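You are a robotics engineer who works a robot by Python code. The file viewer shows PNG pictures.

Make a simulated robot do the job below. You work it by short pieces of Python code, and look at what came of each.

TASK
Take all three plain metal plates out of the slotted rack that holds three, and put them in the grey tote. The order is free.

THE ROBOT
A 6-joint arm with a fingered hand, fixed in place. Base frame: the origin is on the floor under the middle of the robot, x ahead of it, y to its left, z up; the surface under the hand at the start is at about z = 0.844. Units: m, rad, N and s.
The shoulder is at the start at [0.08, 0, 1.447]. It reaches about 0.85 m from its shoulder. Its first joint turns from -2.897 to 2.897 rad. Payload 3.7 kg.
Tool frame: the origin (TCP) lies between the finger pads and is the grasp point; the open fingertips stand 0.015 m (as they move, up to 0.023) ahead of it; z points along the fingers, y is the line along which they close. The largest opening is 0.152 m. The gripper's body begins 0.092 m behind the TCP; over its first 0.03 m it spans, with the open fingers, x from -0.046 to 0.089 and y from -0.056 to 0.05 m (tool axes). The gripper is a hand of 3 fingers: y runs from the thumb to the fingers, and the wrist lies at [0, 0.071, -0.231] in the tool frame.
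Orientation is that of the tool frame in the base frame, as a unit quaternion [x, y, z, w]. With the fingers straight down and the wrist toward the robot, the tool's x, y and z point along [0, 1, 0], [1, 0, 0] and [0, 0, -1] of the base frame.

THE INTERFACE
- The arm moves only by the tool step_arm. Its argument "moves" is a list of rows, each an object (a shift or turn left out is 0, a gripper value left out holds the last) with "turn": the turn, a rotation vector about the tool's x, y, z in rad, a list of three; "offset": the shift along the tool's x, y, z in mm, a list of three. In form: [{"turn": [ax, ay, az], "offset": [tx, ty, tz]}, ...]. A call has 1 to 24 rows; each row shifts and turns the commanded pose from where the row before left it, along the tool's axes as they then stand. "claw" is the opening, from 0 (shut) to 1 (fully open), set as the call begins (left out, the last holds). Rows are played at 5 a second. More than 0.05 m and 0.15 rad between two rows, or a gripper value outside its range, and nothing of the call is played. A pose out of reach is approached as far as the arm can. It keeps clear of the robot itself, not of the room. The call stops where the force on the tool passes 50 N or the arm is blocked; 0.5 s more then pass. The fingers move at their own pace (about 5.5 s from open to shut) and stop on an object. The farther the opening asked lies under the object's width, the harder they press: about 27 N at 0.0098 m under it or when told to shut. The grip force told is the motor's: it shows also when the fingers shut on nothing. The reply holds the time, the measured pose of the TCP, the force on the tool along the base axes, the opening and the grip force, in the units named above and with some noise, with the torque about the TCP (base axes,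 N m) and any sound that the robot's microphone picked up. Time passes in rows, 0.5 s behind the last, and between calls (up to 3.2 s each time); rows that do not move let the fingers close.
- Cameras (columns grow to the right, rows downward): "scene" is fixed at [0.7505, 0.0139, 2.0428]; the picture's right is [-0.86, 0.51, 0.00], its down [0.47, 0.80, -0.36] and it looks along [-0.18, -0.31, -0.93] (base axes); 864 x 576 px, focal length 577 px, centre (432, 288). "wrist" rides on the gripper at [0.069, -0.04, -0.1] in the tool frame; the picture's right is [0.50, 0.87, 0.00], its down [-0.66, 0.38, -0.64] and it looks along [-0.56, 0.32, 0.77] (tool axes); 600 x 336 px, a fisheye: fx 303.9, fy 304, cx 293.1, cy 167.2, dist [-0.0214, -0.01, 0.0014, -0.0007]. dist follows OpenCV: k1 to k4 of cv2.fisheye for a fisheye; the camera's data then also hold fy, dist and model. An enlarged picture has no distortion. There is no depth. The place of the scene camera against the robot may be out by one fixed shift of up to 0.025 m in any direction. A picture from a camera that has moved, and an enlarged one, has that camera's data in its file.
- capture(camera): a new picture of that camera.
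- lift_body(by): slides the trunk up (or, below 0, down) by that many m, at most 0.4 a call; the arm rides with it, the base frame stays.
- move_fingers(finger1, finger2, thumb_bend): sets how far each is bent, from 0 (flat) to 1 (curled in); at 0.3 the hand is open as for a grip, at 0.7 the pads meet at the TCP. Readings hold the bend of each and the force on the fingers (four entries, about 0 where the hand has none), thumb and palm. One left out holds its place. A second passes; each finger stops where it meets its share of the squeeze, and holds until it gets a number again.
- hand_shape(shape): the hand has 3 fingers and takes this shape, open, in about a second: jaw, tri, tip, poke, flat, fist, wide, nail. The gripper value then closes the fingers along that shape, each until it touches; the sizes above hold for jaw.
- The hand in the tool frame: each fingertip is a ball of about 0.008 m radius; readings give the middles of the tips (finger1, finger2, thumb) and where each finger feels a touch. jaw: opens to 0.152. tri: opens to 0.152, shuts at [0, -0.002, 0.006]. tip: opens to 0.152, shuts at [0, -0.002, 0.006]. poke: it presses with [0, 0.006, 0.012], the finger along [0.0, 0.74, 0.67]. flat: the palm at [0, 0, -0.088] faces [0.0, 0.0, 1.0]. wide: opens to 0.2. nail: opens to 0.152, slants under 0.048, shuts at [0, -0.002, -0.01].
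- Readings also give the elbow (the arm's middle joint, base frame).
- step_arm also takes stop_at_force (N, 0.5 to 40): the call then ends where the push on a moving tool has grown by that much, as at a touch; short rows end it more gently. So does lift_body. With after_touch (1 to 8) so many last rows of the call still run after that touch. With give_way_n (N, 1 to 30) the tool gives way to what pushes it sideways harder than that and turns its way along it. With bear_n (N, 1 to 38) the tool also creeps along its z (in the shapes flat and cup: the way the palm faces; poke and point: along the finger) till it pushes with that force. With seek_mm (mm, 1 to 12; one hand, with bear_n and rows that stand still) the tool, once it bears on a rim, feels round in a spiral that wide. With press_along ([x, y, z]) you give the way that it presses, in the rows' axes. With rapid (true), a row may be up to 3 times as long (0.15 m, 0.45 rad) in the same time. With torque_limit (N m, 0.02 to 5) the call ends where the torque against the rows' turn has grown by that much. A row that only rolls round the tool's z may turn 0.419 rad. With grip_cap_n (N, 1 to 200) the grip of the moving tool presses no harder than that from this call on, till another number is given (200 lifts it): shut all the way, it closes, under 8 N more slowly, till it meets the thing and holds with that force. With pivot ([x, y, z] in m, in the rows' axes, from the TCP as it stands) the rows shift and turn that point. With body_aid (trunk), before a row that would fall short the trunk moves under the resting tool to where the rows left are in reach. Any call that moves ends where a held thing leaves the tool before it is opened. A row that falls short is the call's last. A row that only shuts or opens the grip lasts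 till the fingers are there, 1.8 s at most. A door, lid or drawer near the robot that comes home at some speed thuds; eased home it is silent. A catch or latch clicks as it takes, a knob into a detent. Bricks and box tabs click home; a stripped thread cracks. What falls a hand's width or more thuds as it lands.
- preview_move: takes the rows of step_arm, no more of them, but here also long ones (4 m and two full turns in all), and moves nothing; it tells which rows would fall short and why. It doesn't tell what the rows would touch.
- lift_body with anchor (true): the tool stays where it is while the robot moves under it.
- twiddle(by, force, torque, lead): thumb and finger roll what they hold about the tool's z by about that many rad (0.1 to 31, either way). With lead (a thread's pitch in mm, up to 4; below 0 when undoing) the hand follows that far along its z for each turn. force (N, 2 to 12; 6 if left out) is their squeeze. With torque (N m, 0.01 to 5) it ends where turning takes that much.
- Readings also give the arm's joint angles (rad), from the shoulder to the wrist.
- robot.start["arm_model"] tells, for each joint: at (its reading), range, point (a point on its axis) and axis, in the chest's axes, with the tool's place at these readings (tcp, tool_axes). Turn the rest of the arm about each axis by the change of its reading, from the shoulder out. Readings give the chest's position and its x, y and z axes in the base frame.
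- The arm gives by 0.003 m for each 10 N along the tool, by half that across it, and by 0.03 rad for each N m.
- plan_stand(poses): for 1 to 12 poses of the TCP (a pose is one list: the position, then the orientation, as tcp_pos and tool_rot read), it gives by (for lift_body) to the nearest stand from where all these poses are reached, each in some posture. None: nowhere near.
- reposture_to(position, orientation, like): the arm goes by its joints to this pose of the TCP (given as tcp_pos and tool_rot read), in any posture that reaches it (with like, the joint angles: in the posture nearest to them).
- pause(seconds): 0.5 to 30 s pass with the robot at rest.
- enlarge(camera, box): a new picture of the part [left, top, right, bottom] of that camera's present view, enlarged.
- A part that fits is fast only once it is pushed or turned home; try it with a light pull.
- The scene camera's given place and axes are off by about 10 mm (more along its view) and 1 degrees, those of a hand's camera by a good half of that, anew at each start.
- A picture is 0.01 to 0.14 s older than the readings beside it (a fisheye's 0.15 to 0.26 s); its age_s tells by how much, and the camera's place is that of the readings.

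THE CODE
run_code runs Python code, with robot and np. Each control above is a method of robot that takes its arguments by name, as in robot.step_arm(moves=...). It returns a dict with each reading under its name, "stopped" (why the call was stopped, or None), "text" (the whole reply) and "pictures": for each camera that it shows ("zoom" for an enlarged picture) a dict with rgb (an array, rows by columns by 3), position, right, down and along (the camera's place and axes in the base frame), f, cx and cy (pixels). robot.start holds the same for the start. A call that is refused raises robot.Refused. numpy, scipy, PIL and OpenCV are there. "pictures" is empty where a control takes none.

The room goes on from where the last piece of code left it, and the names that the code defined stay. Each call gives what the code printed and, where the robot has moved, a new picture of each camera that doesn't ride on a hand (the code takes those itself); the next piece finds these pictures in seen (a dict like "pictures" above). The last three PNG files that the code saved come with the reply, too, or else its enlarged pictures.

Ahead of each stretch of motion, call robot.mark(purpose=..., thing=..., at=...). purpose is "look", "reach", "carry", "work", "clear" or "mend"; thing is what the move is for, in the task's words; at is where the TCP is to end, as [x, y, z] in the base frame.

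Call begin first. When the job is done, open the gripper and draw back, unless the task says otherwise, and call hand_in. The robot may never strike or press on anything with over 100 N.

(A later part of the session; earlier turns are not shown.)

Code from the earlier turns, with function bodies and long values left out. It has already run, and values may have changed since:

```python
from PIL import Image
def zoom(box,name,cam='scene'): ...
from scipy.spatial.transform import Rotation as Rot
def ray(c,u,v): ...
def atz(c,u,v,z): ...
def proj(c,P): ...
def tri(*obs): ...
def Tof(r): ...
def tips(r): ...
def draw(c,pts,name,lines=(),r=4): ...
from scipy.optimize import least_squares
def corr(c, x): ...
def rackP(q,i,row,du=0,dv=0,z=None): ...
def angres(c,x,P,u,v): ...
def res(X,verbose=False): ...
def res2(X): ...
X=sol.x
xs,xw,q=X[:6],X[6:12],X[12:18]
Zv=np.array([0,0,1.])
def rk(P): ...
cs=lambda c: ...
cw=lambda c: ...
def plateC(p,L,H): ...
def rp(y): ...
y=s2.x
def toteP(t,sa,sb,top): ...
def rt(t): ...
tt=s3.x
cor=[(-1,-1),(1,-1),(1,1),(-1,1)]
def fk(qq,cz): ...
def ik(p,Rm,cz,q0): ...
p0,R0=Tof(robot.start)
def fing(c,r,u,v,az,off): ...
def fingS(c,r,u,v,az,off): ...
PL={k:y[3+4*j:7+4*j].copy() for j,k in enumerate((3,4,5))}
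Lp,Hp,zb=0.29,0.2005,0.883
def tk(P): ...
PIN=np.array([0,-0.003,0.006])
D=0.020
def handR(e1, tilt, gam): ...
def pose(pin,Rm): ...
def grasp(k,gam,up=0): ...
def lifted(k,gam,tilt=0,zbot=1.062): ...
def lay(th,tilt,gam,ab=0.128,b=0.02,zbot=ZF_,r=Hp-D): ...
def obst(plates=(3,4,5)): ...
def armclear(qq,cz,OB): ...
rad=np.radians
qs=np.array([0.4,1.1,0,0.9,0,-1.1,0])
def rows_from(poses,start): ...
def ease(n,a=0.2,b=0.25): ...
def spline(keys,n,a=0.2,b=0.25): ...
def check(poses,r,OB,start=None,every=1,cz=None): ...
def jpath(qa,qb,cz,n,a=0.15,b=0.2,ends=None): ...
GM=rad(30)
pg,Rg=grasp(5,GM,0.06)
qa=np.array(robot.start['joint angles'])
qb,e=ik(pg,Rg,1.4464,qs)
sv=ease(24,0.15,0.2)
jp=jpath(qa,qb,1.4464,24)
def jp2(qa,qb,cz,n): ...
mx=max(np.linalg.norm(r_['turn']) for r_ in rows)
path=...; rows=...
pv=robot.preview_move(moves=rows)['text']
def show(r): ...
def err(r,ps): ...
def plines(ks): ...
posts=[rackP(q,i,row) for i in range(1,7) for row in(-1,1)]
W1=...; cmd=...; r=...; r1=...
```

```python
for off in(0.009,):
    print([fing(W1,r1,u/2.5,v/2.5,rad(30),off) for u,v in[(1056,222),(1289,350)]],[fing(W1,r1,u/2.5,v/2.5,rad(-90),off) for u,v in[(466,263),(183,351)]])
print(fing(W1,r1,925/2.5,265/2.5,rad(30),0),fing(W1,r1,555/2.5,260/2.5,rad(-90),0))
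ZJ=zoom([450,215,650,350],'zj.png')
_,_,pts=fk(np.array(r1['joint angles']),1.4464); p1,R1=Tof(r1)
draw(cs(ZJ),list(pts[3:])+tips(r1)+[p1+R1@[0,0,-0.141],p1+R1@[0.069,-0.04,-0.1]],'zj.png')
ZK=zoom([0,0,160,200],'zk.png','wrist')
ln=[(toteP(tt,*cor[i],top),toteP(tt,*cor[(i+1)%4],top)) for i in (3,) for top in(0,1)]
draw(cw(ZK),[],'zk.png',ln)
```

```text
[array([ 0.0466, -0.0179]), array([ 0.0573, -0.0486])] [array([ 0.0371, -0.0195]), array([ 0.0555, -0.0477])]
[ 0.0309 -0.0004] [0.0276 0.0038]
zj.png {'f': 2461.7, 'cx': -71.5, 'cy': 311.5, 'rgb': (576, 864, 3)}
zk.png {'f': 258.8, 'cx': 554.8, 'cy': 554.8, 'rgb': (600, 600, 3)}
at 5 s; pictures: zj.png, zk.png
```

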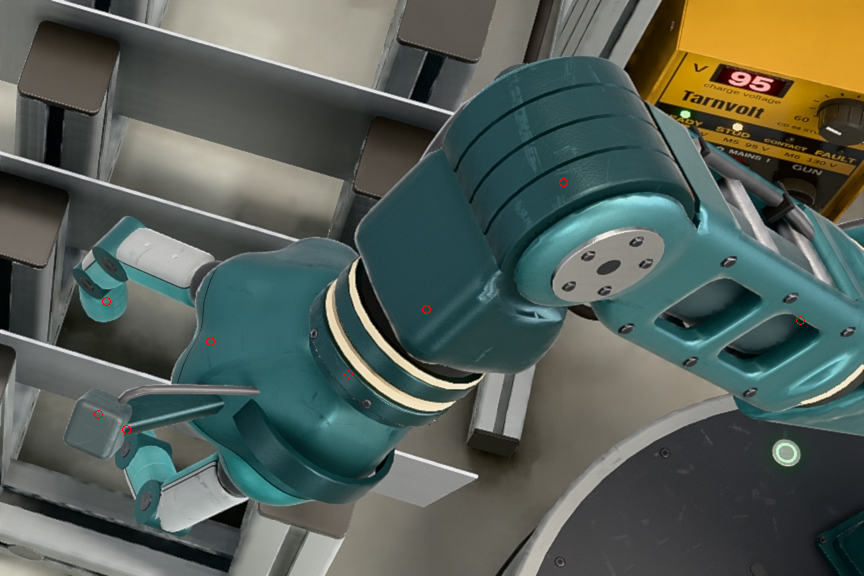

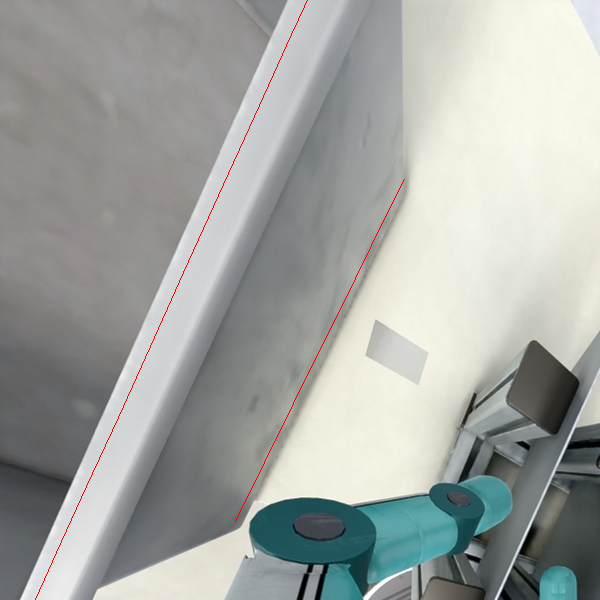

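```python
post_w2=[(W1,6,1,447/2.5,557/2.5),(W1,4,1,867/2.5,650/2.5),(W1,2,1,1066/2.5,677/2.5),(W1,1,1,1121/2.5,683/2.5),(W1,5,-1,917/2.5,139/2.5)]
T1=tips(r1)
def res3(X):
    xs,xw,q=X[:6],X[6:12],X[12:18]
    return np.r_[res2(X),np.concatenate([angres(c,xw,rackP(q,i,row),u,v) for c,i,row,u,v in post_w2])/0.004,angres(ZJ,xs,T1[0],104,300)/0.002]
sol=least_squares(res3,X,x_scale=0.01); print(sol.x-X, sol.fun[-12:].round(1)); X=sol.x
old=grasp(5,GM)[0]
xs,xw,q=X[:6],X[6:12],X[12:18]
U=np.array([np.cos(q[2]),np.sin(q[2]),0]);V=np.array([-U[1],U[0],0]);O=np.array([q[0],q[1],0])
def lineres(c,Pa,Pb,u,v):
    o,d=ray(c,u,v); n=np.cross(Pa-o,Pb-o); return d@n/np.linalg.norm(n)
def rp2(y):
    c=plateC((y[11],y[12],y[2],y[13],y[14]),y[0],y[1]); c4=plateC((y[7],y[8],y[2],y[9],y[10]),y[0],y[1])
    return np.r_[rp(y),[lineres(cw(W1),c[0],c[1],u/2.5,v/2.5)/0.004 for u,v in[(770,100),(628,400),(490,735)]],[lineres(cw(W1),c4[0],c4[1],u/2.5,v/2.5)/0.004 for u,v in[(940,400),(835,605)]]]
s2=least_squares(rp2,y,x_scale=0.01); y=s2.x; print(y[:3],y[3:].reshape(3,4),s2.fun[-5:].round(1))
PL={k:y[3+4*j:7+4*j].copy() for j,k in enumerate((3,4,5))}; Lp,Hp,zb=y[:3]
print('grasp shift',(grasp(5,GM)[0]-old)*1000)
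def rt2(t): return np.r_[rt(t),[lineres(cw(ZK),toteP(t,-1,-1,1),toteP(t,-1,1,1),u,v)/0.004 for u,v in[(287,0),(130,350),(22,598)]]]
s3=least_squares(rt2,tt,x_scale=0.01); tt=s3.x; print(tt,s3.fun.round(1))
A=np.array([np.cos(tt[2]),np.sin(tt[2]),0]);B=np.array([-A[1],A[0],0]);C=np.array([tt[0],tt[1],0]); ZR=0.848+tt[5]
```

```text
[ 0.0018  0.0008  0.0001  0.0002 -0.0007 -0.0016 -0.0002 -0.0005 -0.0004 -0.0001  0.0014 -0.0002 -0.0001  0.0007  0.0018 -0.      0.     -0.
 -0.0004  0.0026  0.0008  0.0004  0.0009 -0.    ] [ 1.4  0.4 -0.2  0.2  0.2  0.2 -0.5  0.3 -1.4 -0.9  0.  -0.1]
[0.2885 0.2047 0.8838] [[ 0.1802 -0.0031  0.2464  0.0035]
 [ 0.2608  0.0005  0.2422  0.0004]
 [ 0.3409 -0.0015  0.237   0.0009]] [-0.2 -1.1 -2.6 -0.3 -0.3]
grasp shift [0.1754 1.9627 4.9485]
[ 0.7768 -0.1049  0.651   0.2628  0.3617  0.1783  0.0059] [-1.1  0.  -0.2  0.4  0.9 -0.4  0.2  0.4  0.3 -0.8  1.1  0.6 -1.3  0.1  0.1  0.3 -0.3]
at 5 s; pictures: none, as the robot has not moved
```

```python
ZL=zoom([150,180,370,336],'zl.png','wrist'); draw(cw(ZL),posts,'zl.png',plines((3,4,5)),r=2)
Image.open('zl.png').resize((1200,1200),Image.LANCZOS).save('zl.png')
ZM=zoom([290,0,500,100],'zm.png','wrist'); draw(cw(ZM),posts,'zm.png',plines((3,4,5)),r=2)
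Image.open('zm.png').resize((1200,1200),Image.LANCZOS).save('zm.png')
```

```text
zl.png {'f': 680.0, 'cx': 400.2, 'cy': 49.2, 'rgb': (600, 600, 3)}
zm.png {'f': 609.9, 'cx': 6.9, 'cy': 608.0, 'rgb': (600, 600, 3)}
at 5 s; pictures: zl.png, zm.png
```

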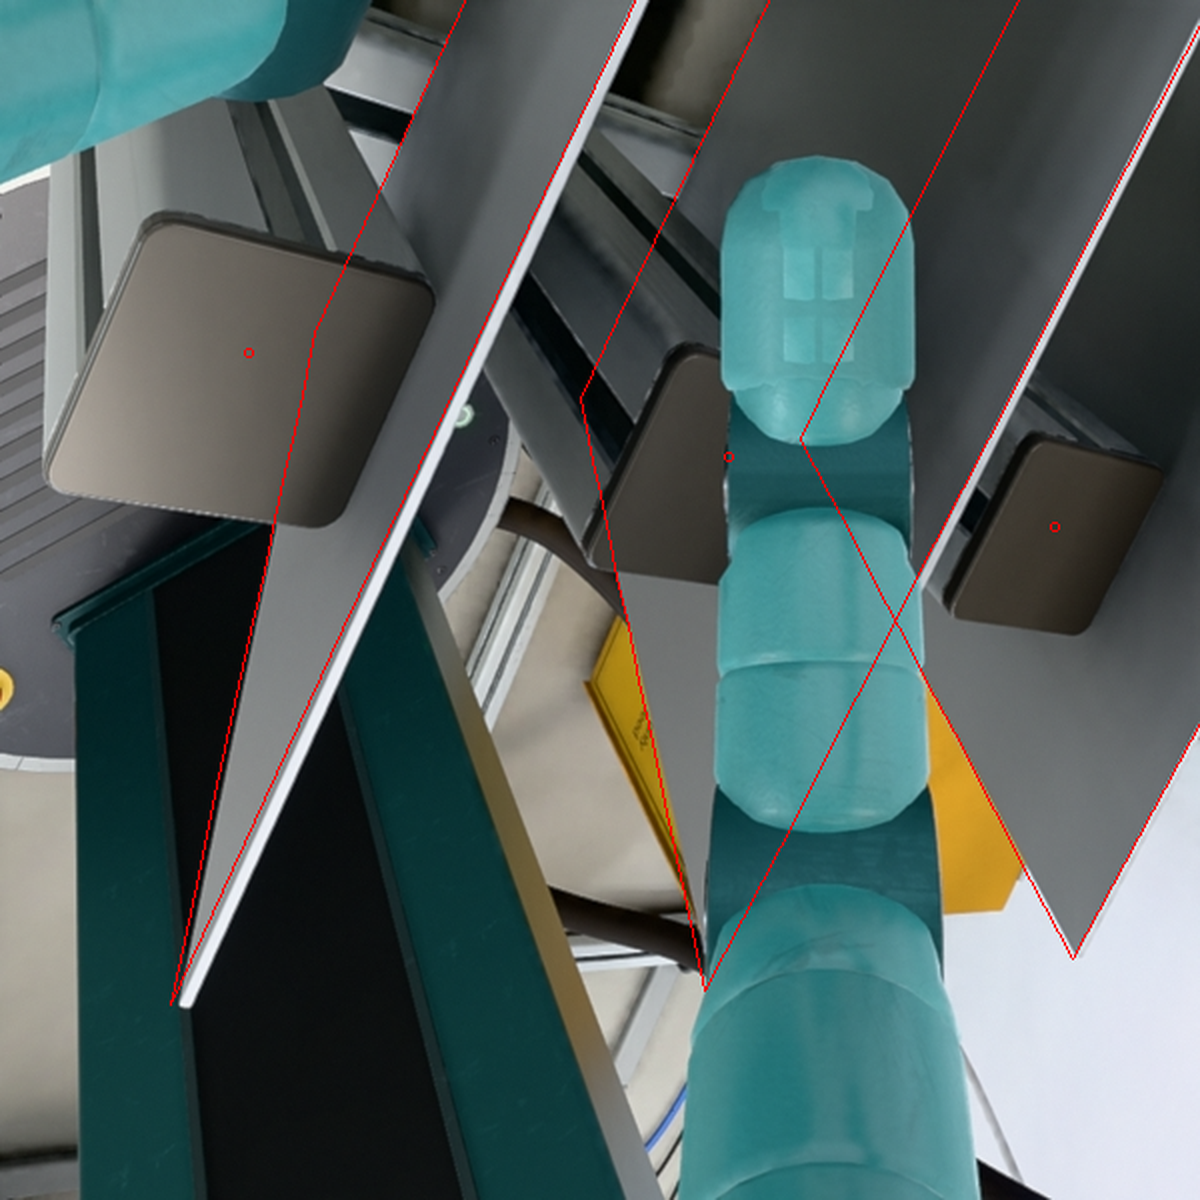

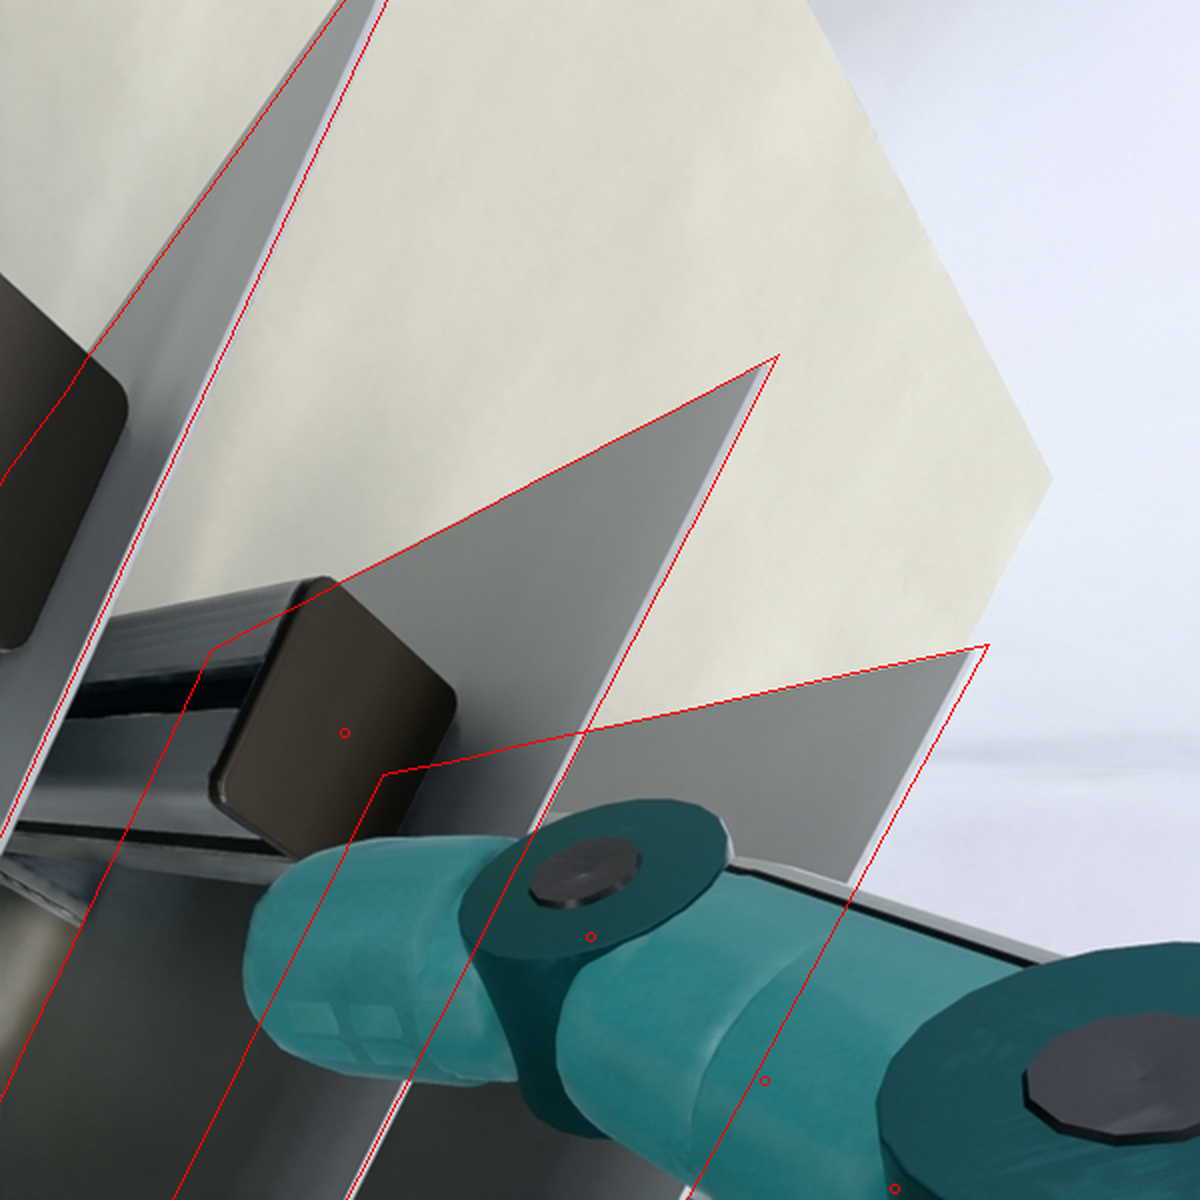

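```python
Lp,Hp,zb=0.29,0.201,0.884
for k in PL: PL[k][2]=0.24
def grasp(k,gam,up=0):
    ub,vc,lean,yw=PL[k]; e2=Zv*np.cos(lean)+U*np.sin(lean)
    return pose(O+U*(ub-0.002)+V*vc+Zv*zb+e2*(Hp-D+up),handR(V,-lean,gam))
def go(path,start=None,**kw):
    global cmd,r
    rows=rows_from(path,start or Tof(r))
    r=robot.step_arm(moves=rows,**kw); cmd=path[-1]; show(r); err(r,cmd)
    for l in r['text'].split('\n'):
        if any(w_ in l for w_ in('sound','heard','touch','thud','held','slip')): print('>>',l)
    return r
still=lambda n:[{'offset':[0,0,0]} for _ in range(n)]
go(spline([Tof(r),grasp(5,GM)],6,0.3,0.4))
if r['stopped'] is None and np.linalg.norm(r['contact_force'])<4:
    r=robot.step_arm(moves=still(3),claw=0); print(r['text'])
W2=robot.capture(camera='wrist')['pictures']['wrist']; r2=r
Image.fromarray(W2['rgb']).resize((1500,840),Image.LANCZOS).save('w1.png')
```

```text
{'time': 6.7, 'stopped': None, 'tcp_pos': [0.5078, -0.267, 1.0658], 'tool_rot': [0.891, -0.357, 0.189, 0.208], 'contact_force': [-1.3, 0.1, -0.2], 'wrist_torque': [-0.01, -0.01, -0.02], 'width': 0.0458, 'grasp_force': 0.0, 'bend': [0.59, 0.59, 0.58], 'finger forces': [0.0, 0.0, 0.1, 0.0, 0.1, 0.0], 'fingertips': [[0.0259, 0.0152, 0.0057], [-0.0257, 0.0155, 0.0064], [0.0001, -0.0307, 0.005]], 'joint angles': [0.532, 0.382, 0.0, 1.85, 0.346, -1.665, 1.751], 'chest position': [0.0012, 0.0002, 1.4464]}
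pose err mm [-0.5661  1.2794  0.2275] rot [ 0.0039  0.0001 -0.0025]
time: 9.9
tcp_pos: [0.5078, -0.2673, 1.0654]
tool_rot: [0.891, -0.357, 0.188, 0.208]
contact_force: [0.2, -0.8, -1.6]
mean force: [0.35, -0.02, -0.09]
wrist_torque: [0.0, 0.01, -0.02]
width: 0.001
grasp_force: 27.6
shape: jaw
bend: [0.71, 0.71, 0.69]
finger forces: [0.0, 0.0, 0.1, 0.0, 26.7, 0.0]
fingertips: [[0.005, 0.0029, 0.0045], [-0.0054, 0.0027, 0.0046], [0.0005, -0.0091, 0.0058]]
touch: [-, -, [-0.0003, -0.0036, 0.0057]]
joint angles: [0.534, 0.382, 0.0, 1.85, 0.347, -1.667, 1.751]
elbow: [0.2178, -0.0819, 1.1439]
joints allow a turn about the tool's z of: [1.222, -0.524]
trunk travel left (down, up): [-0.808, 0.032]
chest position: [0.0012, -0.0009, 1.447]
chest axes: [[1.0, 0.0, -0.0005], [0.0, 1.0, 0.0004], [0.0005, -0.0004, 1.0]]
at 10 s; pictures: scene, w1.png
```

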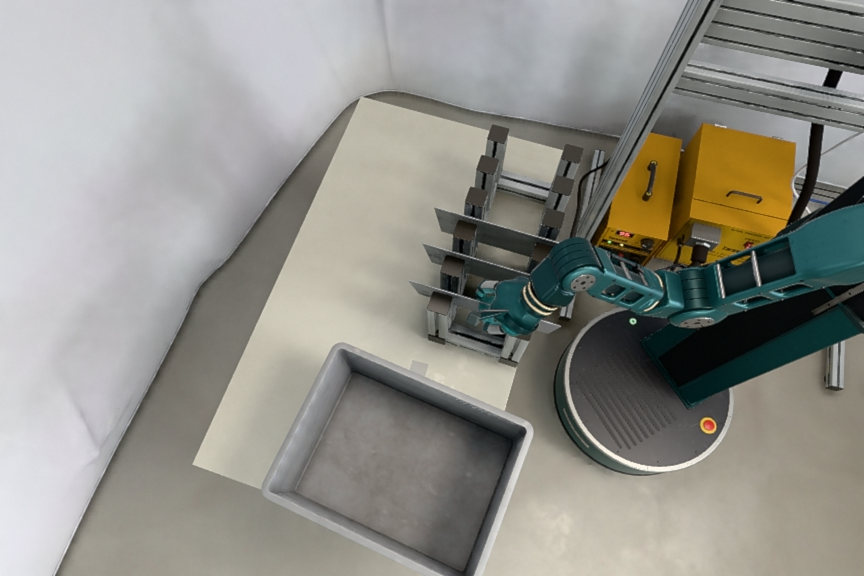

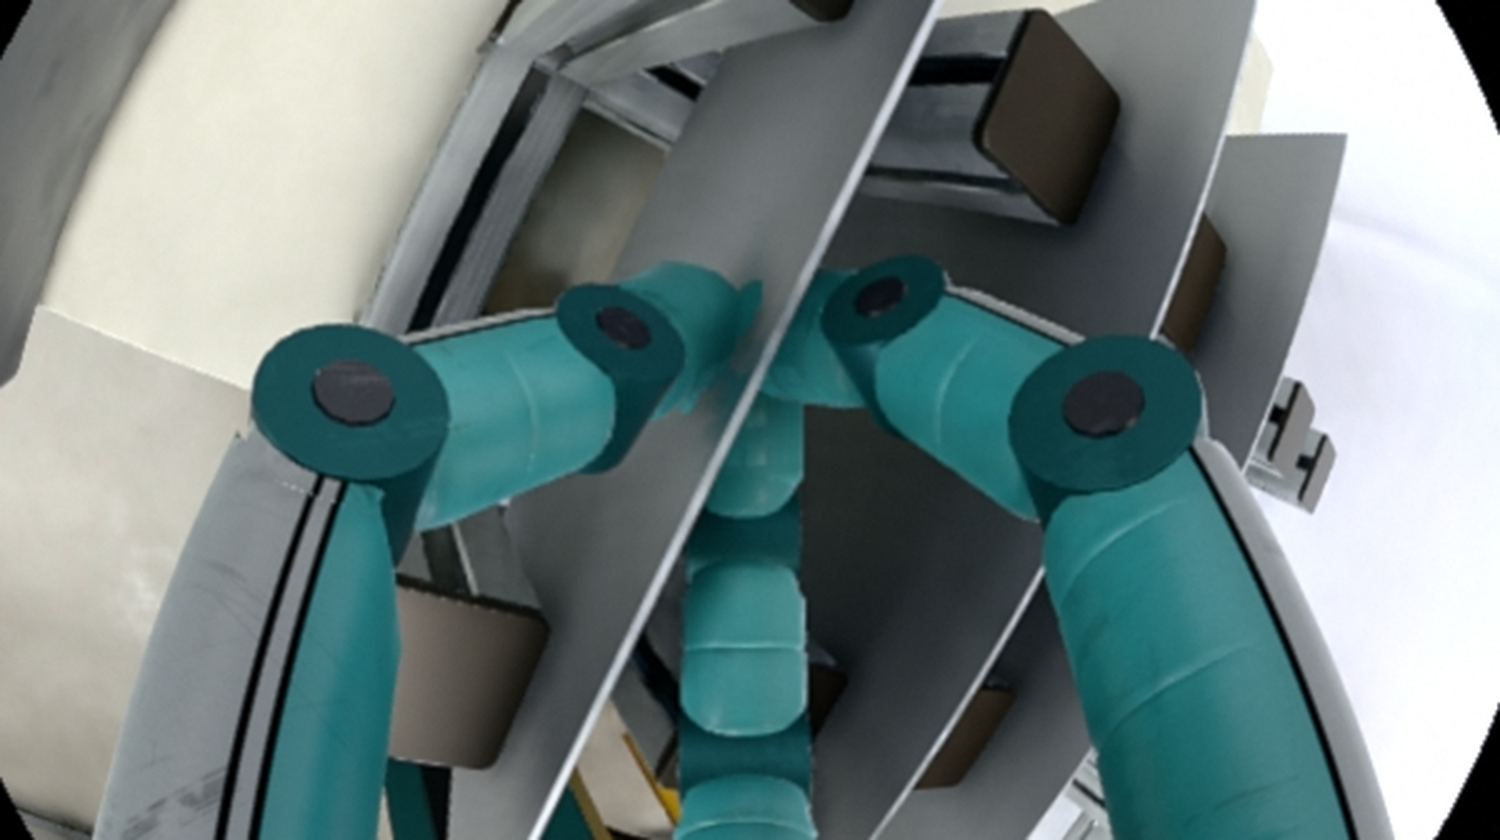

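```python
ZN=zoom([230,80,380,230],'zn.png','wrist')
ZO=zoom([440,265,560,345],'zo.png')
print([fing(W2,r2,u/2.5,v/2.5,rad(30),0.009) for u,v in[(879,297),(1104,403)]],[fing(W2,r2,u/2.5,v/2.5,rad(-90),0.009) for u,v in[(624,327),(354,393)]])
rr=robot.capture(camera='wrist'); print(rr['text'])
```

```text
zn.png {'f': 1150.8, 'cx': 250.2, 'cy': 350.7, 'rgb': (600, 600, 3)}
zo.png {'f': 4154.1, 'cx': -57.6, 'cy': 165.6, 'rgb': (576, 864, 3)}
[array([ 0.0241, -0.01  ]), array([ 0.0412, -0.0403])] [array([ 0.0209, -0.0144]), array([ 0.0437, -0.0408])]
taken
at 10 s; pictures: zn.png, zo.png
```

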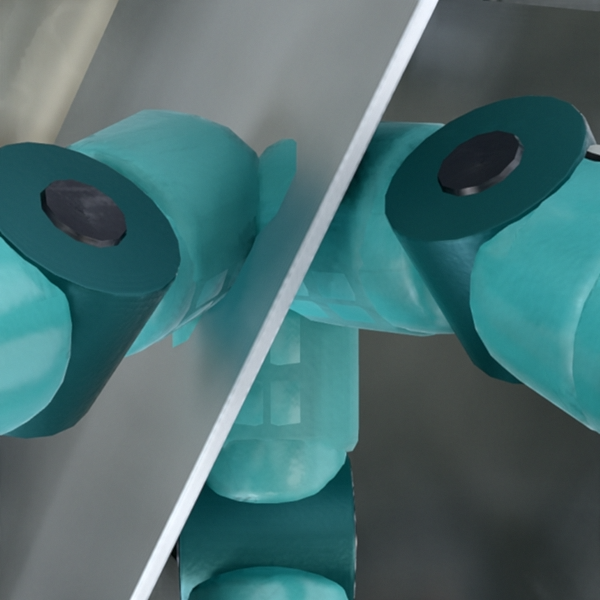

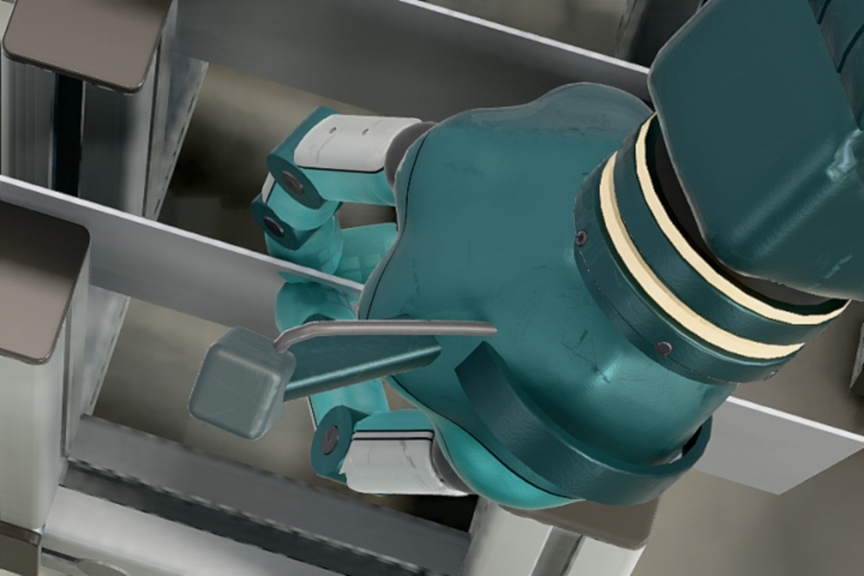

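```python
RP=Hp-D
def slot(k,h,du,tl,gam=None):
    tl=rad(tl)
    return pose(O+U*(PL[k][0]+du-RP*np.sin(tl))+V*PL[k][1]+Zv*(zb+h+RP*np.cos(tl)),handR(V,tl,GM if gam is None else gam))
robot.mark(purpose='carry',thing='first metal plate',at=[float(v) for v in C-0.06*A+0.02*B+Zv*0.89])
path=spline([Tof(r),slot(5,0.028,0.005,-10.5)],5,0.4,0.4)
go(path+[path[-1]]*2); print(r['text'])
W3=robot.capture(camera='wrist')['pictures']['wrist']; r3=r
Image.fromarray(W3['rgb']).resize((1500,840),Image.LANCZOS).save('w1.png')
```

```text
{'time': 11.4, 'stopped': None, 'tcp_pos': [0.5067, -0.2734, 1.0945], 'tool_rot': [0.889, -0.368, 0.198, 0.187], 'contact_force': [-0.4, -0.8, -6.5], 'wrist_torque': [0.04, 0.02, -0.02], 'width': 0.001, 'grasp_force': 26.8, 'bend': [0.71, 0.71, 0.69], 'finger forces': [32.4, 0.0, 0.1, 0.0, 27.5, 0.0], 'fingertips': [[0.005, 0.0029, 0.0045], [-0.0054, 0.0027, 0.0046], [0.0005, -0.0091, 0.0058]], 'joint angles': [0.572, 0.422, 0.0, 1.911, 0.408, -1.744, 1.792], 'chest position': [0.0017, -0.0009, 1.447]}
pose err mm [ 0.8167 -2.8515 -1.125 ] rot [-0.0064 -0.0027  0.0019]
>> touch: [[0.0032, -0.0005, 0.0052], -, [-0.0002, -0.0037, 0.0058]]
time: 11.4
tcp_pos: [0.5067, -0.2734, 1.0945]
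tool_rot: [0.889, -0.368, 0.198, 0.187]
contact_force: [-0.4, -0.8, -6.5]
mean force: [0.14, 0.04, -6.34]
wrist_torque: [0.04, 0.02, -0.02]
width: 0.001
grasp_force: 26.8
shape: jaw
bend: [0.71, 0.71, 0.69]
finger forces: [32.4, 0.0, 0.1, 0.0, 27.5, 0.0]
fingertips: [[0.005, 0.0029, 0.0045], [-0.0054, 0.0027, 0.0046], [0.0005, -0.0091, 0.0058]]
touch: [[0.0032, -0.0005, 0.0052], -, [-0.0002, -0.0037, 0.0058]]
joint angles: [0.572, 0.422, 0.0, 1.911, 0.408, -1.744, 1.792]
elbow: [0.2248, -0.0911, 1.1485]
joints allow a turn about the tool's z of: [1.222, -0.349]
trunk travel left (down, up): [-0.808, 0.032]
chest position: [0.0017, -0.0009, 1.447]
chest axes: [[1.0, 0.0, -0.0009], [0.0, 1.0, 0.0004], [0.0009, -0.0004, 1.0]]
at 11 s; pictures: scene, w1.png
```

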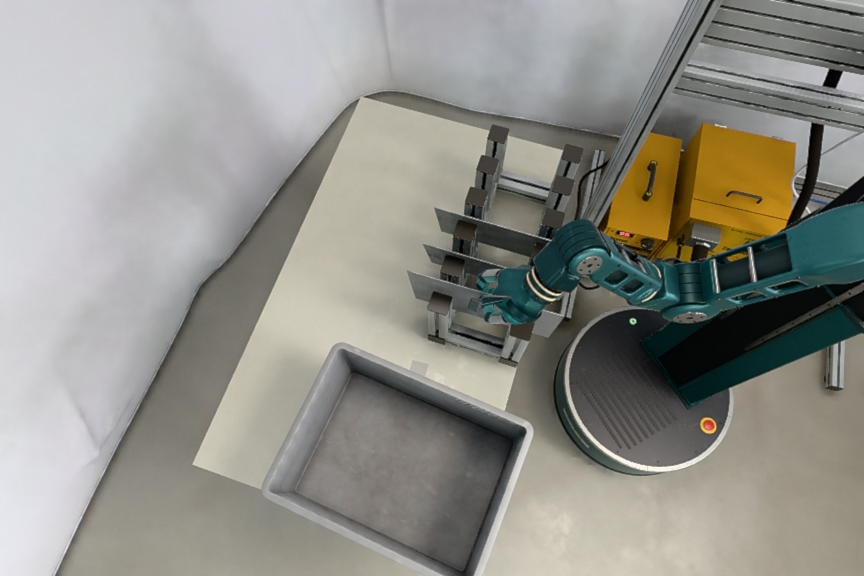

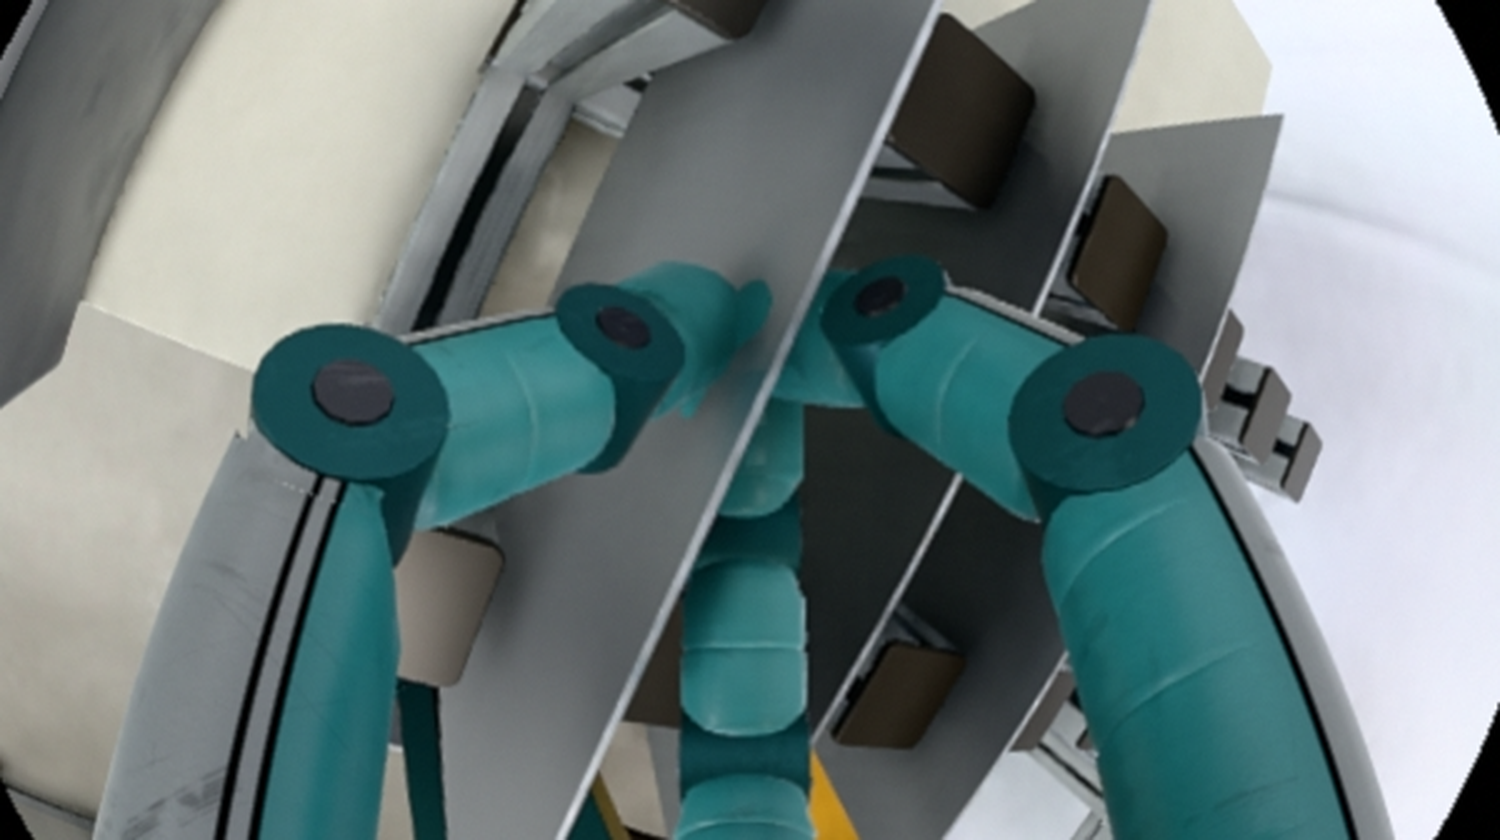

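```python
ZA3=zoom([395,235,575,355],'za3.png')
print([rk(atz(cs(ZA3),*p)) for p in [(57,175,1.11)]])
ZN3=zoom([120,0,460,336],'zn3.png','wrist')
```

```text
za3.png {'f': 2769.4, 'cx': 177.6, 'cy': 254.4, 'rgb': (576, 864, 3)}
[array([ 0.3842, -0.1475,  1.11  ])]
zn3.png {'f': 408.6, 'cx': 307.2, 'cy': 298.0, 'rgb': (600, 600, 3)}
at 11 s; pictures: za3.png, zn3.png
```

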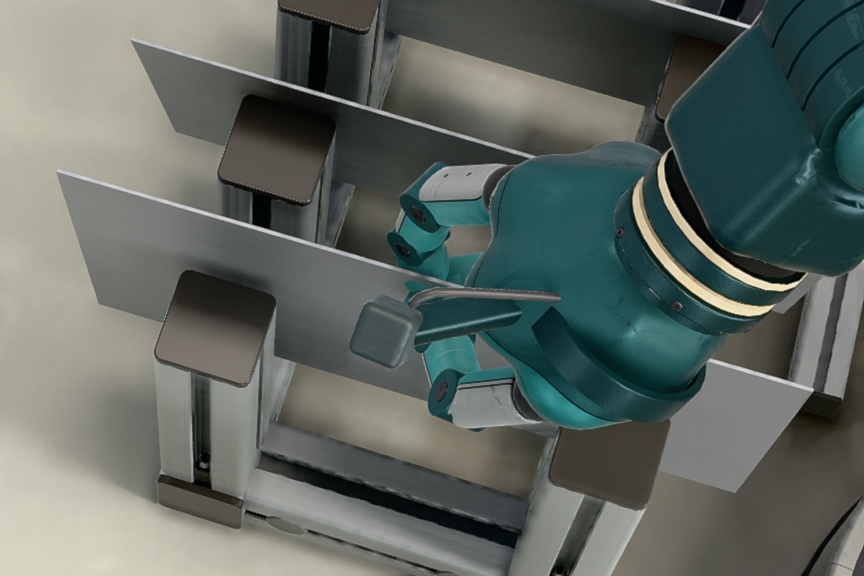

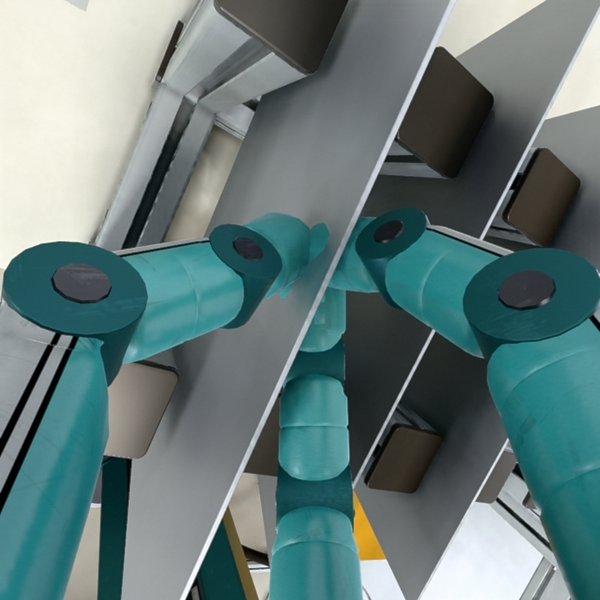

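```python
def plate6(x):
    # x: top-middle point (base), yaw of long edge, tilt (top toward -n), roll
    Rm=Rot.from_euler('z',x[3]).as_matrix()@Rot.from_euler('y',-x[4]).as_matrix()@Rot.from_euler('x',x[5]).as_matrix()
    n,e1,e2=Rm.T; T=np.array(x[:3])
    return [T-e1*Lp/2,T+e1*Lp/2,T+e1*Lp/2-e2*Hp,T-e1*Lp/2-e2*Hp],Rm
def fitplate(r,pts,lines=(),x0=None,pin=True):
    p,Rm=Tof(r); P=p+Rm@[0,-0.002,0.005]
    def f(x):
        c,M=plate6(x); o=[]
        for cam,i,u,v in pts: o+=list((proj(cam,c[i])-(u,v))/cam['f']/(0.0005 if cam['position'][2]>1.9 else 0.004))
        for cam,i,u,v in lines: o.append(lineres(cam,c[i],c[(i+1)%4],u,v)/(0.0005 if cam['position'][2]>1.9 else 0.004))
        d=M.T@(P-x[:3])
        if pin: o+=[d[0]/0.002,(d[2]+D)/0.006]
        return o
    s=least_squares(f,np.r_[P+Zv*D,q[2],0,0] if x0 is None else x0,x_scale=0.01); c,M=plate6(s.x)
    print('yaw,tilt,roll deg',np.degrees(s.x[3:]),'pinch in plate',M.T@(P-s.x[:3]),'res',s.fun.round(1))
    return c,s.x
c_,x_=fitplate(r3,[(cs(ZA3),0,57,171),(cs(ZA3),1,812,390),(cs(ZA3),2,734,492),(cs(ZA3),3,99,304)],[(cw(ZN3),0,452,0),(cw(ZN3),0,184,598)])
print([rk(p) for p in c_],np.degrees(q[2]))
```

```text
yaw,tilt,roll deg [43.1397 -5.7941  0.6201] pinch in plate [-0.0012  0.0003 -0.0213] res [-1.4 -1.8  1.9 -2.4  1.4 -0.3 -0.8  0.4  0.2 -4.6 -0.6 -0.2]
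[array([ 0.3817, -0.1491,  1.1094]), array([0.3784, 0.1408, 1.1125]), array([0.3581, 0.1428, 0.9126]), array([ 0.3614, -0.1472,  0.9095])] 42.42592562585493
at 11 s; pictures: none, as the robot has not moved
```

```python
BB=0.015
def tp(a,z,tl,gm=30,b=None): return pose(C+A*a+B*(BB if b is None else b)+Zv*z,handR(B,rad(tl),rad(gm)))
def carrykeys(k,tl_exit):
    return [slot(k,0.09,0.016,-2),slot(k,0.15,0.024+0.0006*tl_exit,0.75*tl_exit),slot(k,0.182,0.04+0.0012*tl_exit,tl_exit+1)]
keys=[Tof(r)]+carrykeys(5,7)+[tp(-0.17,1.245,13),tp(0.07,1.215,22)]
path=spline(keys,23,0.12,0.25); OB=obst((3,4)); rows=check(path,r,OB)
print(robot.preview_move(moves=rows)['text'])
print(np.array([rk(p+Rm@PIN) for p,Rm in path]))
for n,ps in dict(td=tp(0.095,1.025,22),td2=tp(0.105,1.025,24),mid=tp(0.0,0.975,24,26),m2=tp(-0.04,0.935,13,22),fin=tp(-0.062,0.893,2,20)).items():
    for cz in(1.31,1.33):
        qq,e=ik(*ps,cz,qs); print(n,cz,qq.round(2),'err %.3f clr %.3f'%(e,armclear(qq,cz,OB)+0.055))
```

```text
0 [ 0.505 -0.274  1.102] [ 0.59  0.43  1.92  0.43 -1.76  1.8 ] err 0.000 clr 0.085 step 8 0.018
1 [ 0.501 -0.276  1.119] [ 0.62  0.45  1.96  0.49 -1.8   1.82] err 0.000 clr 0.089 step 17 0.040
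2 [ 0.496 -0.28   1.145] [ 0.67  0.49  2.01  0.58 -1.85  1.87] err 0.000 clr 0.096 step 27 0.060
3 [ 0.491 -0.284  1.173] [ 0.72  0.53  2.04  0.68 -1.9   1.94] err 0.000 clr 0.104 step 29 0.065
4 [ 0.487 -0.288  1.202] [ 0.77  0.59  2.07  0.78 -1.93  2.01] err 0.000 clr 0.109 step 30 0.064
5 [ 0.487 -0.288  1.233] [ 0.8   0.65  2.08  0.86 -1.96  2.1 ] err 0.000 clr 0.109 step 31 0.053
6 [ 0.497 -0.279  1.25 ] [ 0.78  0.69  2.08  0.87 -1.95  2.16] err 0.000 clr 0.111 step 22 0.034
7 [ 0.514 -0.267  1.25 ] [ 0.72  0.69  2.07  0.82 -1.91  2.18] err 0.000 clr 0.110 step 21 0.025
8 [ 0.539 -0.251  1.25 ] [ 0.65  0.69  2.04  0.75 -1.85  2.19] err 0.000 clr 0.109 step 29 0.026
9 [ 0.568 -0.234  1.25 ] [ 0.57  0.71  1.99  0.67 -1.79  2.21] err 0.000 clr 0.111 step 33 0.025
10 [ 0.597 -0.216  1.25 ] [ 0.5   0.73  1.93  0.59 -1.72  2.22] err 0.000 clr 0.117 step 34 0.022
11 [ 0.624 -0.199  1.249] [ 0.43  0.75  1.86  0.53 -1.65  2.24] err 0.000 clr 0.125 step 32 0.018
12 [ 0.647 -0.182  1.249] [ 0.38  0.77  1.8   0.49 -1.58  2.25] err 0.000 clr 0.134 step 29 0.016
13 [ 0.671 -0.165  1.247] [ 0.33  0.79  1.72  0.45 -1.51  2.27] err 0.000 clr 0.144 step 29 0.017
14 [ 0.694 -0.148  1.245] [ 0.28  0.81  1.64  0.41 -1.43  2.28] err 0.000 clr 0.154 step 29 0.018
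15 [ 0.718 -0.13   1.241] [ 0.24  0.84  1.56  0.39 -1.35  2.28] err 0.000 clr 0.166 step 29 0.019
16 [ 0.741 -0.113  1.237] [ 0.2   0.86  1.46  0.37 -1.25  2.29] err 0.000 clr 0.178 step 29 0.020
17 [ 0.763 -0.096  1.232] [ 0.16  0.89  1.36  0.36 -1.16  2.29] err 0.000 clr 0.190 step 28 0.020
18 [ 0.781 -0.081  1.228] [ 0.13  0.92  1.26  0.35 -1.08  2.29] err 0.000 clr 0.202 step 24 0.017
19 [ 0.795 -0.07   1.224] [ 0.11  0.95  1.18  0.35 -1.01  2.28] err 0.000 clr 0.212 step 19 0.014
20 [ 0.806 -0.061  1.222] [ 0.1   0.98  1.11  0.36 -0.95  2.28] err 0.000 clr 0.220 step 14 0.011
21 [ 0.814 -0.054  1.22 ] [ 0.09  0.99  1.05  0.36 -0.91  2.27] err 0.000 clr 0.226 step 10 0.008
22 [ 0.818 -0.051  1.219] [ 0.08  1.    1.02  0.37 -0.89  2.26] err 0.000 clr 0.228 step 5 0.004
every row is in reach
fingertips at the last pose, as now bent (base frame): [[0.818, -0.054, 1.216], [0.814, -0.046, 1.212], [0.825, -0.044, 1.218]]
[[ 0.3758 -0.0037  1.0963]
 [ 0.372  -0.0027  1.1131]
 [ 0.3664 -0.0017  1.1393]
 [ 0.3603 -0.0015  1.1681]
 [ 0.354  -0.0015  1.1972]
 [ 0.3547 -0.0015  1.228 ]
 [ 0.3683 -0.0017  1.2453]
 [ 0.3895 -0.0045  1.2453]
 [ 0.418  -0.01    1.2453]
 [ 0.4507 -0.0166  1.2452]
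 [ 0.4844 -0.0232  1.2451]
 [ 0.5161 -0.0283  1.245 ]
 [ 0.545  -0.0318  1.2445]
 [ 0.5739 -0.0351  1.2429]
 [ 0.6028 -0.0383  1.2403]
 [ 0.6317 -0.0412  1.2369]
 [ 0.6606 -0.0439  1.2328]
 [ 0.6885 -0.0462  1.2283]
 [ 0.7118 -0.0478  1.2242]
 [ 0.7306 -0.0489  1.2207]
 [ 0.7448 -0.0497  1.2179]
 [ 0.7545 -0.0501  1.216 ]
 [ 0.7597 -0.0503  1.215 ]]
td 1.31 [ 0.05  1.04  0.    0.73  0.43 -0.65  2.16] err 0.000 clr 0.138
td 1.33 [ 0.05  1.04  0.    0.67  0.48 -0.59  2.11] err 0.000 clr 0.147
td2 1.31 [ 0.05  1.06  0.    0.67  0.49 -0.58  2.12] err 0.000 clr 0.138
td2 1.33 [ 0.05  1.06  0.    0.59  0.55 -0.51  2.05] err 0.000 clr 0.148
mid 1.31 [ 0.2   0.73  0.    1.2   0.6  -0.88  2.09] err 0.000 clr 0.098
mid 1.33 [ 0.2   0.72  0.    1.15  0.63 -0.82  2.04] err 0.000 clr 0.098
m2 1.31 [ 0.23  0.75  0.    1.13  0.52 -1.03  2.09] err 0.000 clr 0.075
m2 1.33 [ 0.23  0.74  0.    1.08  0.54 -0.97  2.05] err 0.000 clr 0.075
fin 1.31 [ 0.22  0.81  0.    0.93  0.4  -1.05  2.07] err 0.000 clr 0.055
fin 1.33 [ 0.22  0.81  0.    0.86  0.42 -0.98  2.04] err 0.000 clr 0.055
at 11 s; pictures: scene
```

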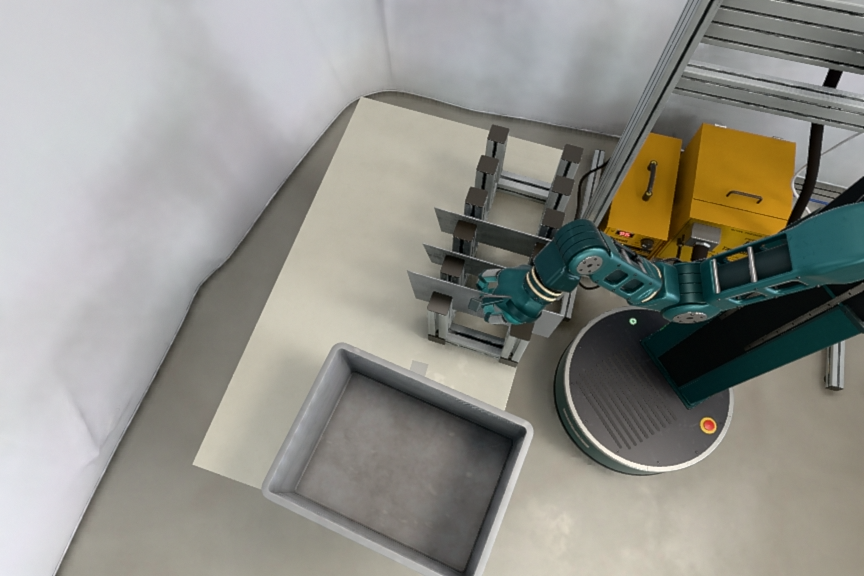

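```python
def carrykeys(k,tl_exit):
    return [slot(k,0.09,0.016,-2),slot(k,0.15,0.024+0.0006*tl_exit,0.75*tl_exit),slot(k,0.181,0.04+0.0012*tl_exit,tl_exit+1)]
keys=[Tof(r)]+carrykeys(5,7)+[slot(5,0.194,0.11,11),tp(-0.10,1.246,16),tp(0.07,1.218,22)]
path=spline(keys,24,0.12,0.25)
base=Tof(r); prevcmd=cmd
pv=robot.preview_move(moves=rows_from(path,base))['text']; print(pv)
if 'would fall short' not in pv:
    go(path); r4=r
    W4=robot.capture(camera='wrist')['pictures']['wrist']
    Image.fromarray(W4['rgb']).resize((1500,840),Image.LANCZOS).save('w1.png')
    ZA4=zoom([230,380,530,576],'za4.png')
```

```text
every row is in reach
fingertips at the last pose, as now bent (base frame): [[0.818, -0.054, 1.219], [0.814, -0.046, 1.215], [0.825, -0.044, 1.221]]
{'time': 17.0, 'stopped': None, 'tcp_pos': [0.8154, -0.0469, 1.2224], 'tool_rot': [0.829, -0.463, 0.311, -0.052], 'contact_force': [-0.2, -0.6, -6.8], 'wrist_torque': [-0.08, 0.2, -0.02], 'width': 0.0009, 'grasp_force': 26.7, 'bend': [0.71, 0.71, 0.69], 'finger forces': [0.0, 0.1, 0.1, 0.0, 26.9, 0.0], 'fingertips': [[0.005, 0.0029, 0.0045], [-0.0054, 0.0027, 0.0046], [0.0005, -0.0091, 0.0058]], 'joint angles': [0.073, 0.995, 0.0, 1.063, 0.354, -0.916, 2.278], 'chest position': [0.0016, -0.0005, 1.4465]}
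pose err mm [-2.4128  4.135   0.706 ] rot [ 0.002   0.0019 -0.0051]
>> touch: [-, -, [-0.0002, -0.0038, 0.0064]]
za4.png {'f': 1661.7, 'cx': 581.8, 'cy': -253.4, 'rgb': (576, 864, 3)}
at 17 s; pictures: scene, w1.png, za4.png
```

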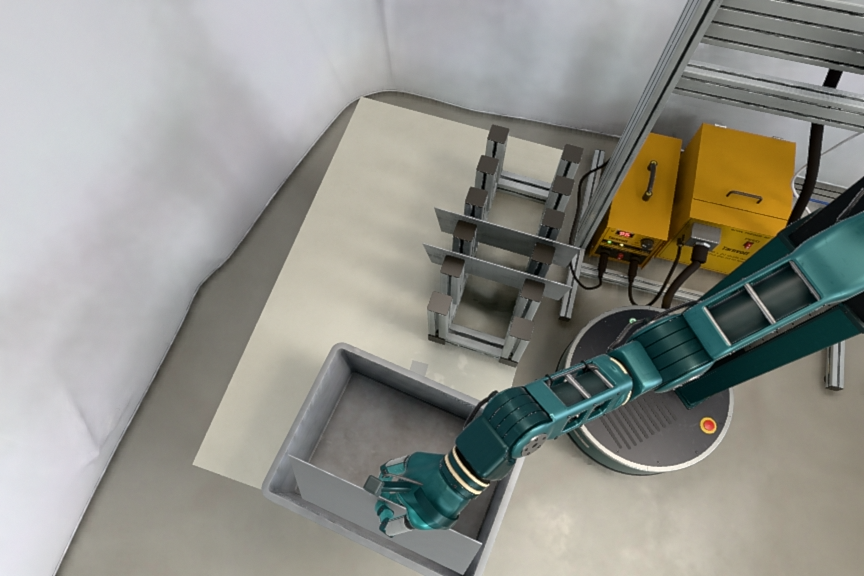

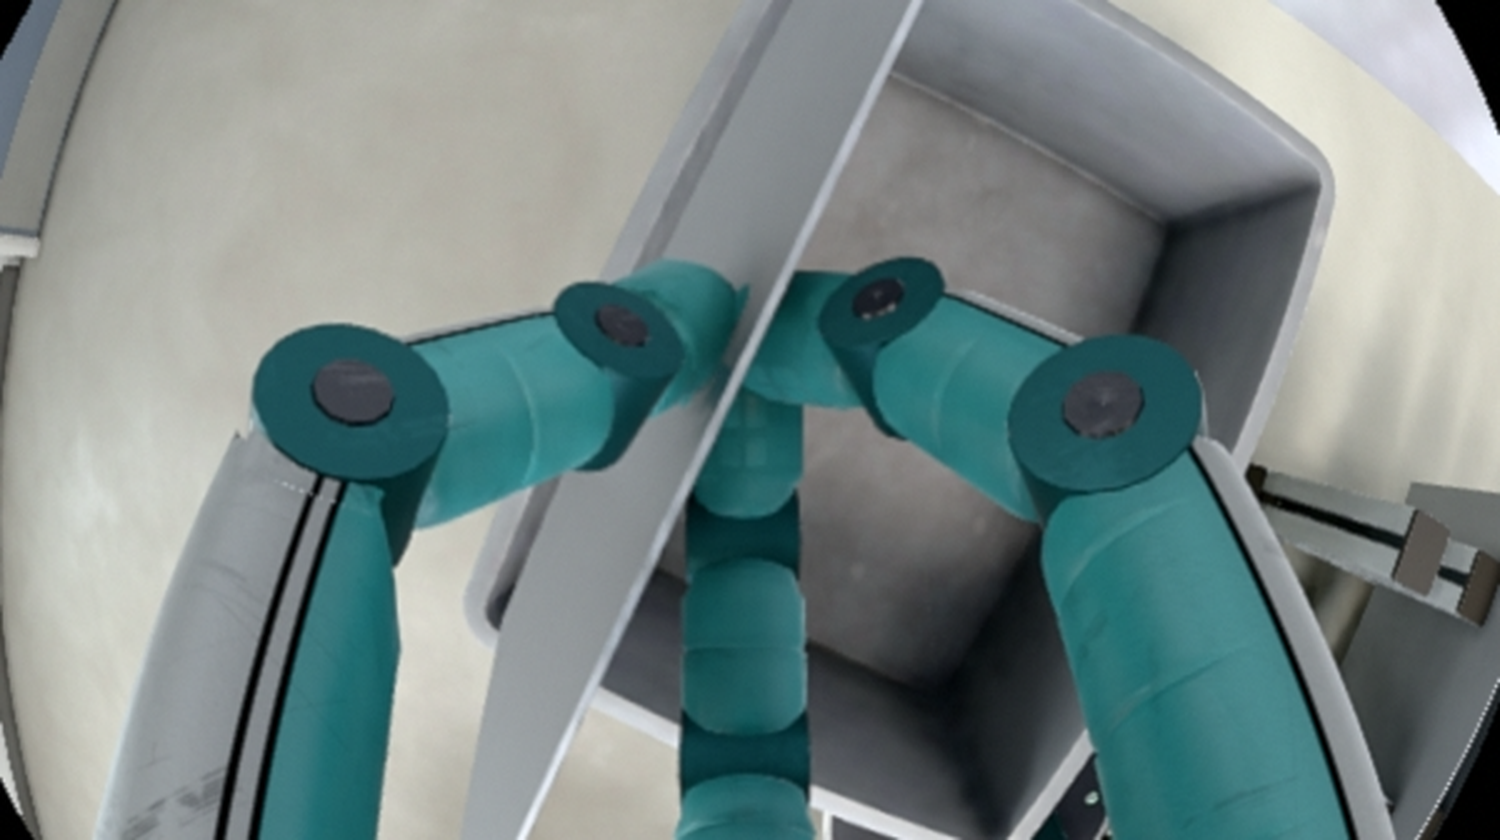

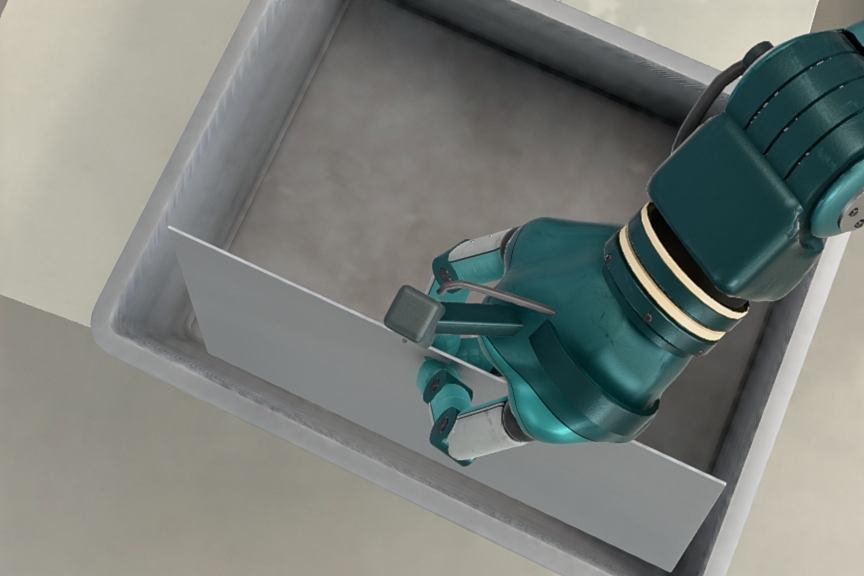

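```python
c4,x4=fitplate(r4,[(cs(ZA4),0,168,227),(cs(ZA4),1,725,485),(cs(ZA4),2,671,571),(cs(ZA4),3,208,353)],[(cw(W4),0,915/2.5,3/2.5),(cw(W4),0,524/2.5,836/2.5),(cw(W4),2,790/2.5,8/2.5),(cw(W4),2,665/2.5,255/2.5),(cw(W4),2,530/2.5,555/2.5)])
print([tk(p) for p in c4],np.degrees(tt[2]),tk(Tof(r4)[0]+Tof(r4)[1]@PIN))
def tlines(): return [(toteP(tt,*cor[i],top),toteP(tt,*cor[(i+1)%4],top)) for i in range(4) for top in(0,1)]
def clines(c): return [(c[i],c[(i+1)%4]) for i in range(4)]
def big(c,pts,lines,name='w1.png',s=2.5):
    d=dict(c); im=Image.fromarray(c['rgb']); d['rgb']=np.array(im.resize((int(im.width*s),int(im.height*s)),Image.LANCZOS))
    for k in('f','fy','cx','cy'):
        if k in d: d[k]=d[k]*s
    draw(d,pts,name,lines)
big(cw(W4),[],tlines()+clines(c4))
draw(cs(ZA4),tips(r4),'o1.png',clines(c4))
```

```text
yaw,tilt,roll deg [37.3753 16.7188  1.1632] pinch in plate [-0.0001  0.0013 -0.014 ] res [ 1.9 -1.5  1.3 -4.2 -1.  -0.   0.5 -0.1 -3.3 -5.7 -0.9  0.1  0.7 -0.   1. ]
[array([ 0.0664, -0.1263,  1.2297]), array([0.0643, 0.1636, 1.2353]), array([0.1222, 0.1678, 1.0429]), array([ 0.1242, -0.1222,  1.0372])] 37.29747379895324 [0.0706 0.0198 1.2187]
at 17 s; pictures: w1.png, o1.png
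```

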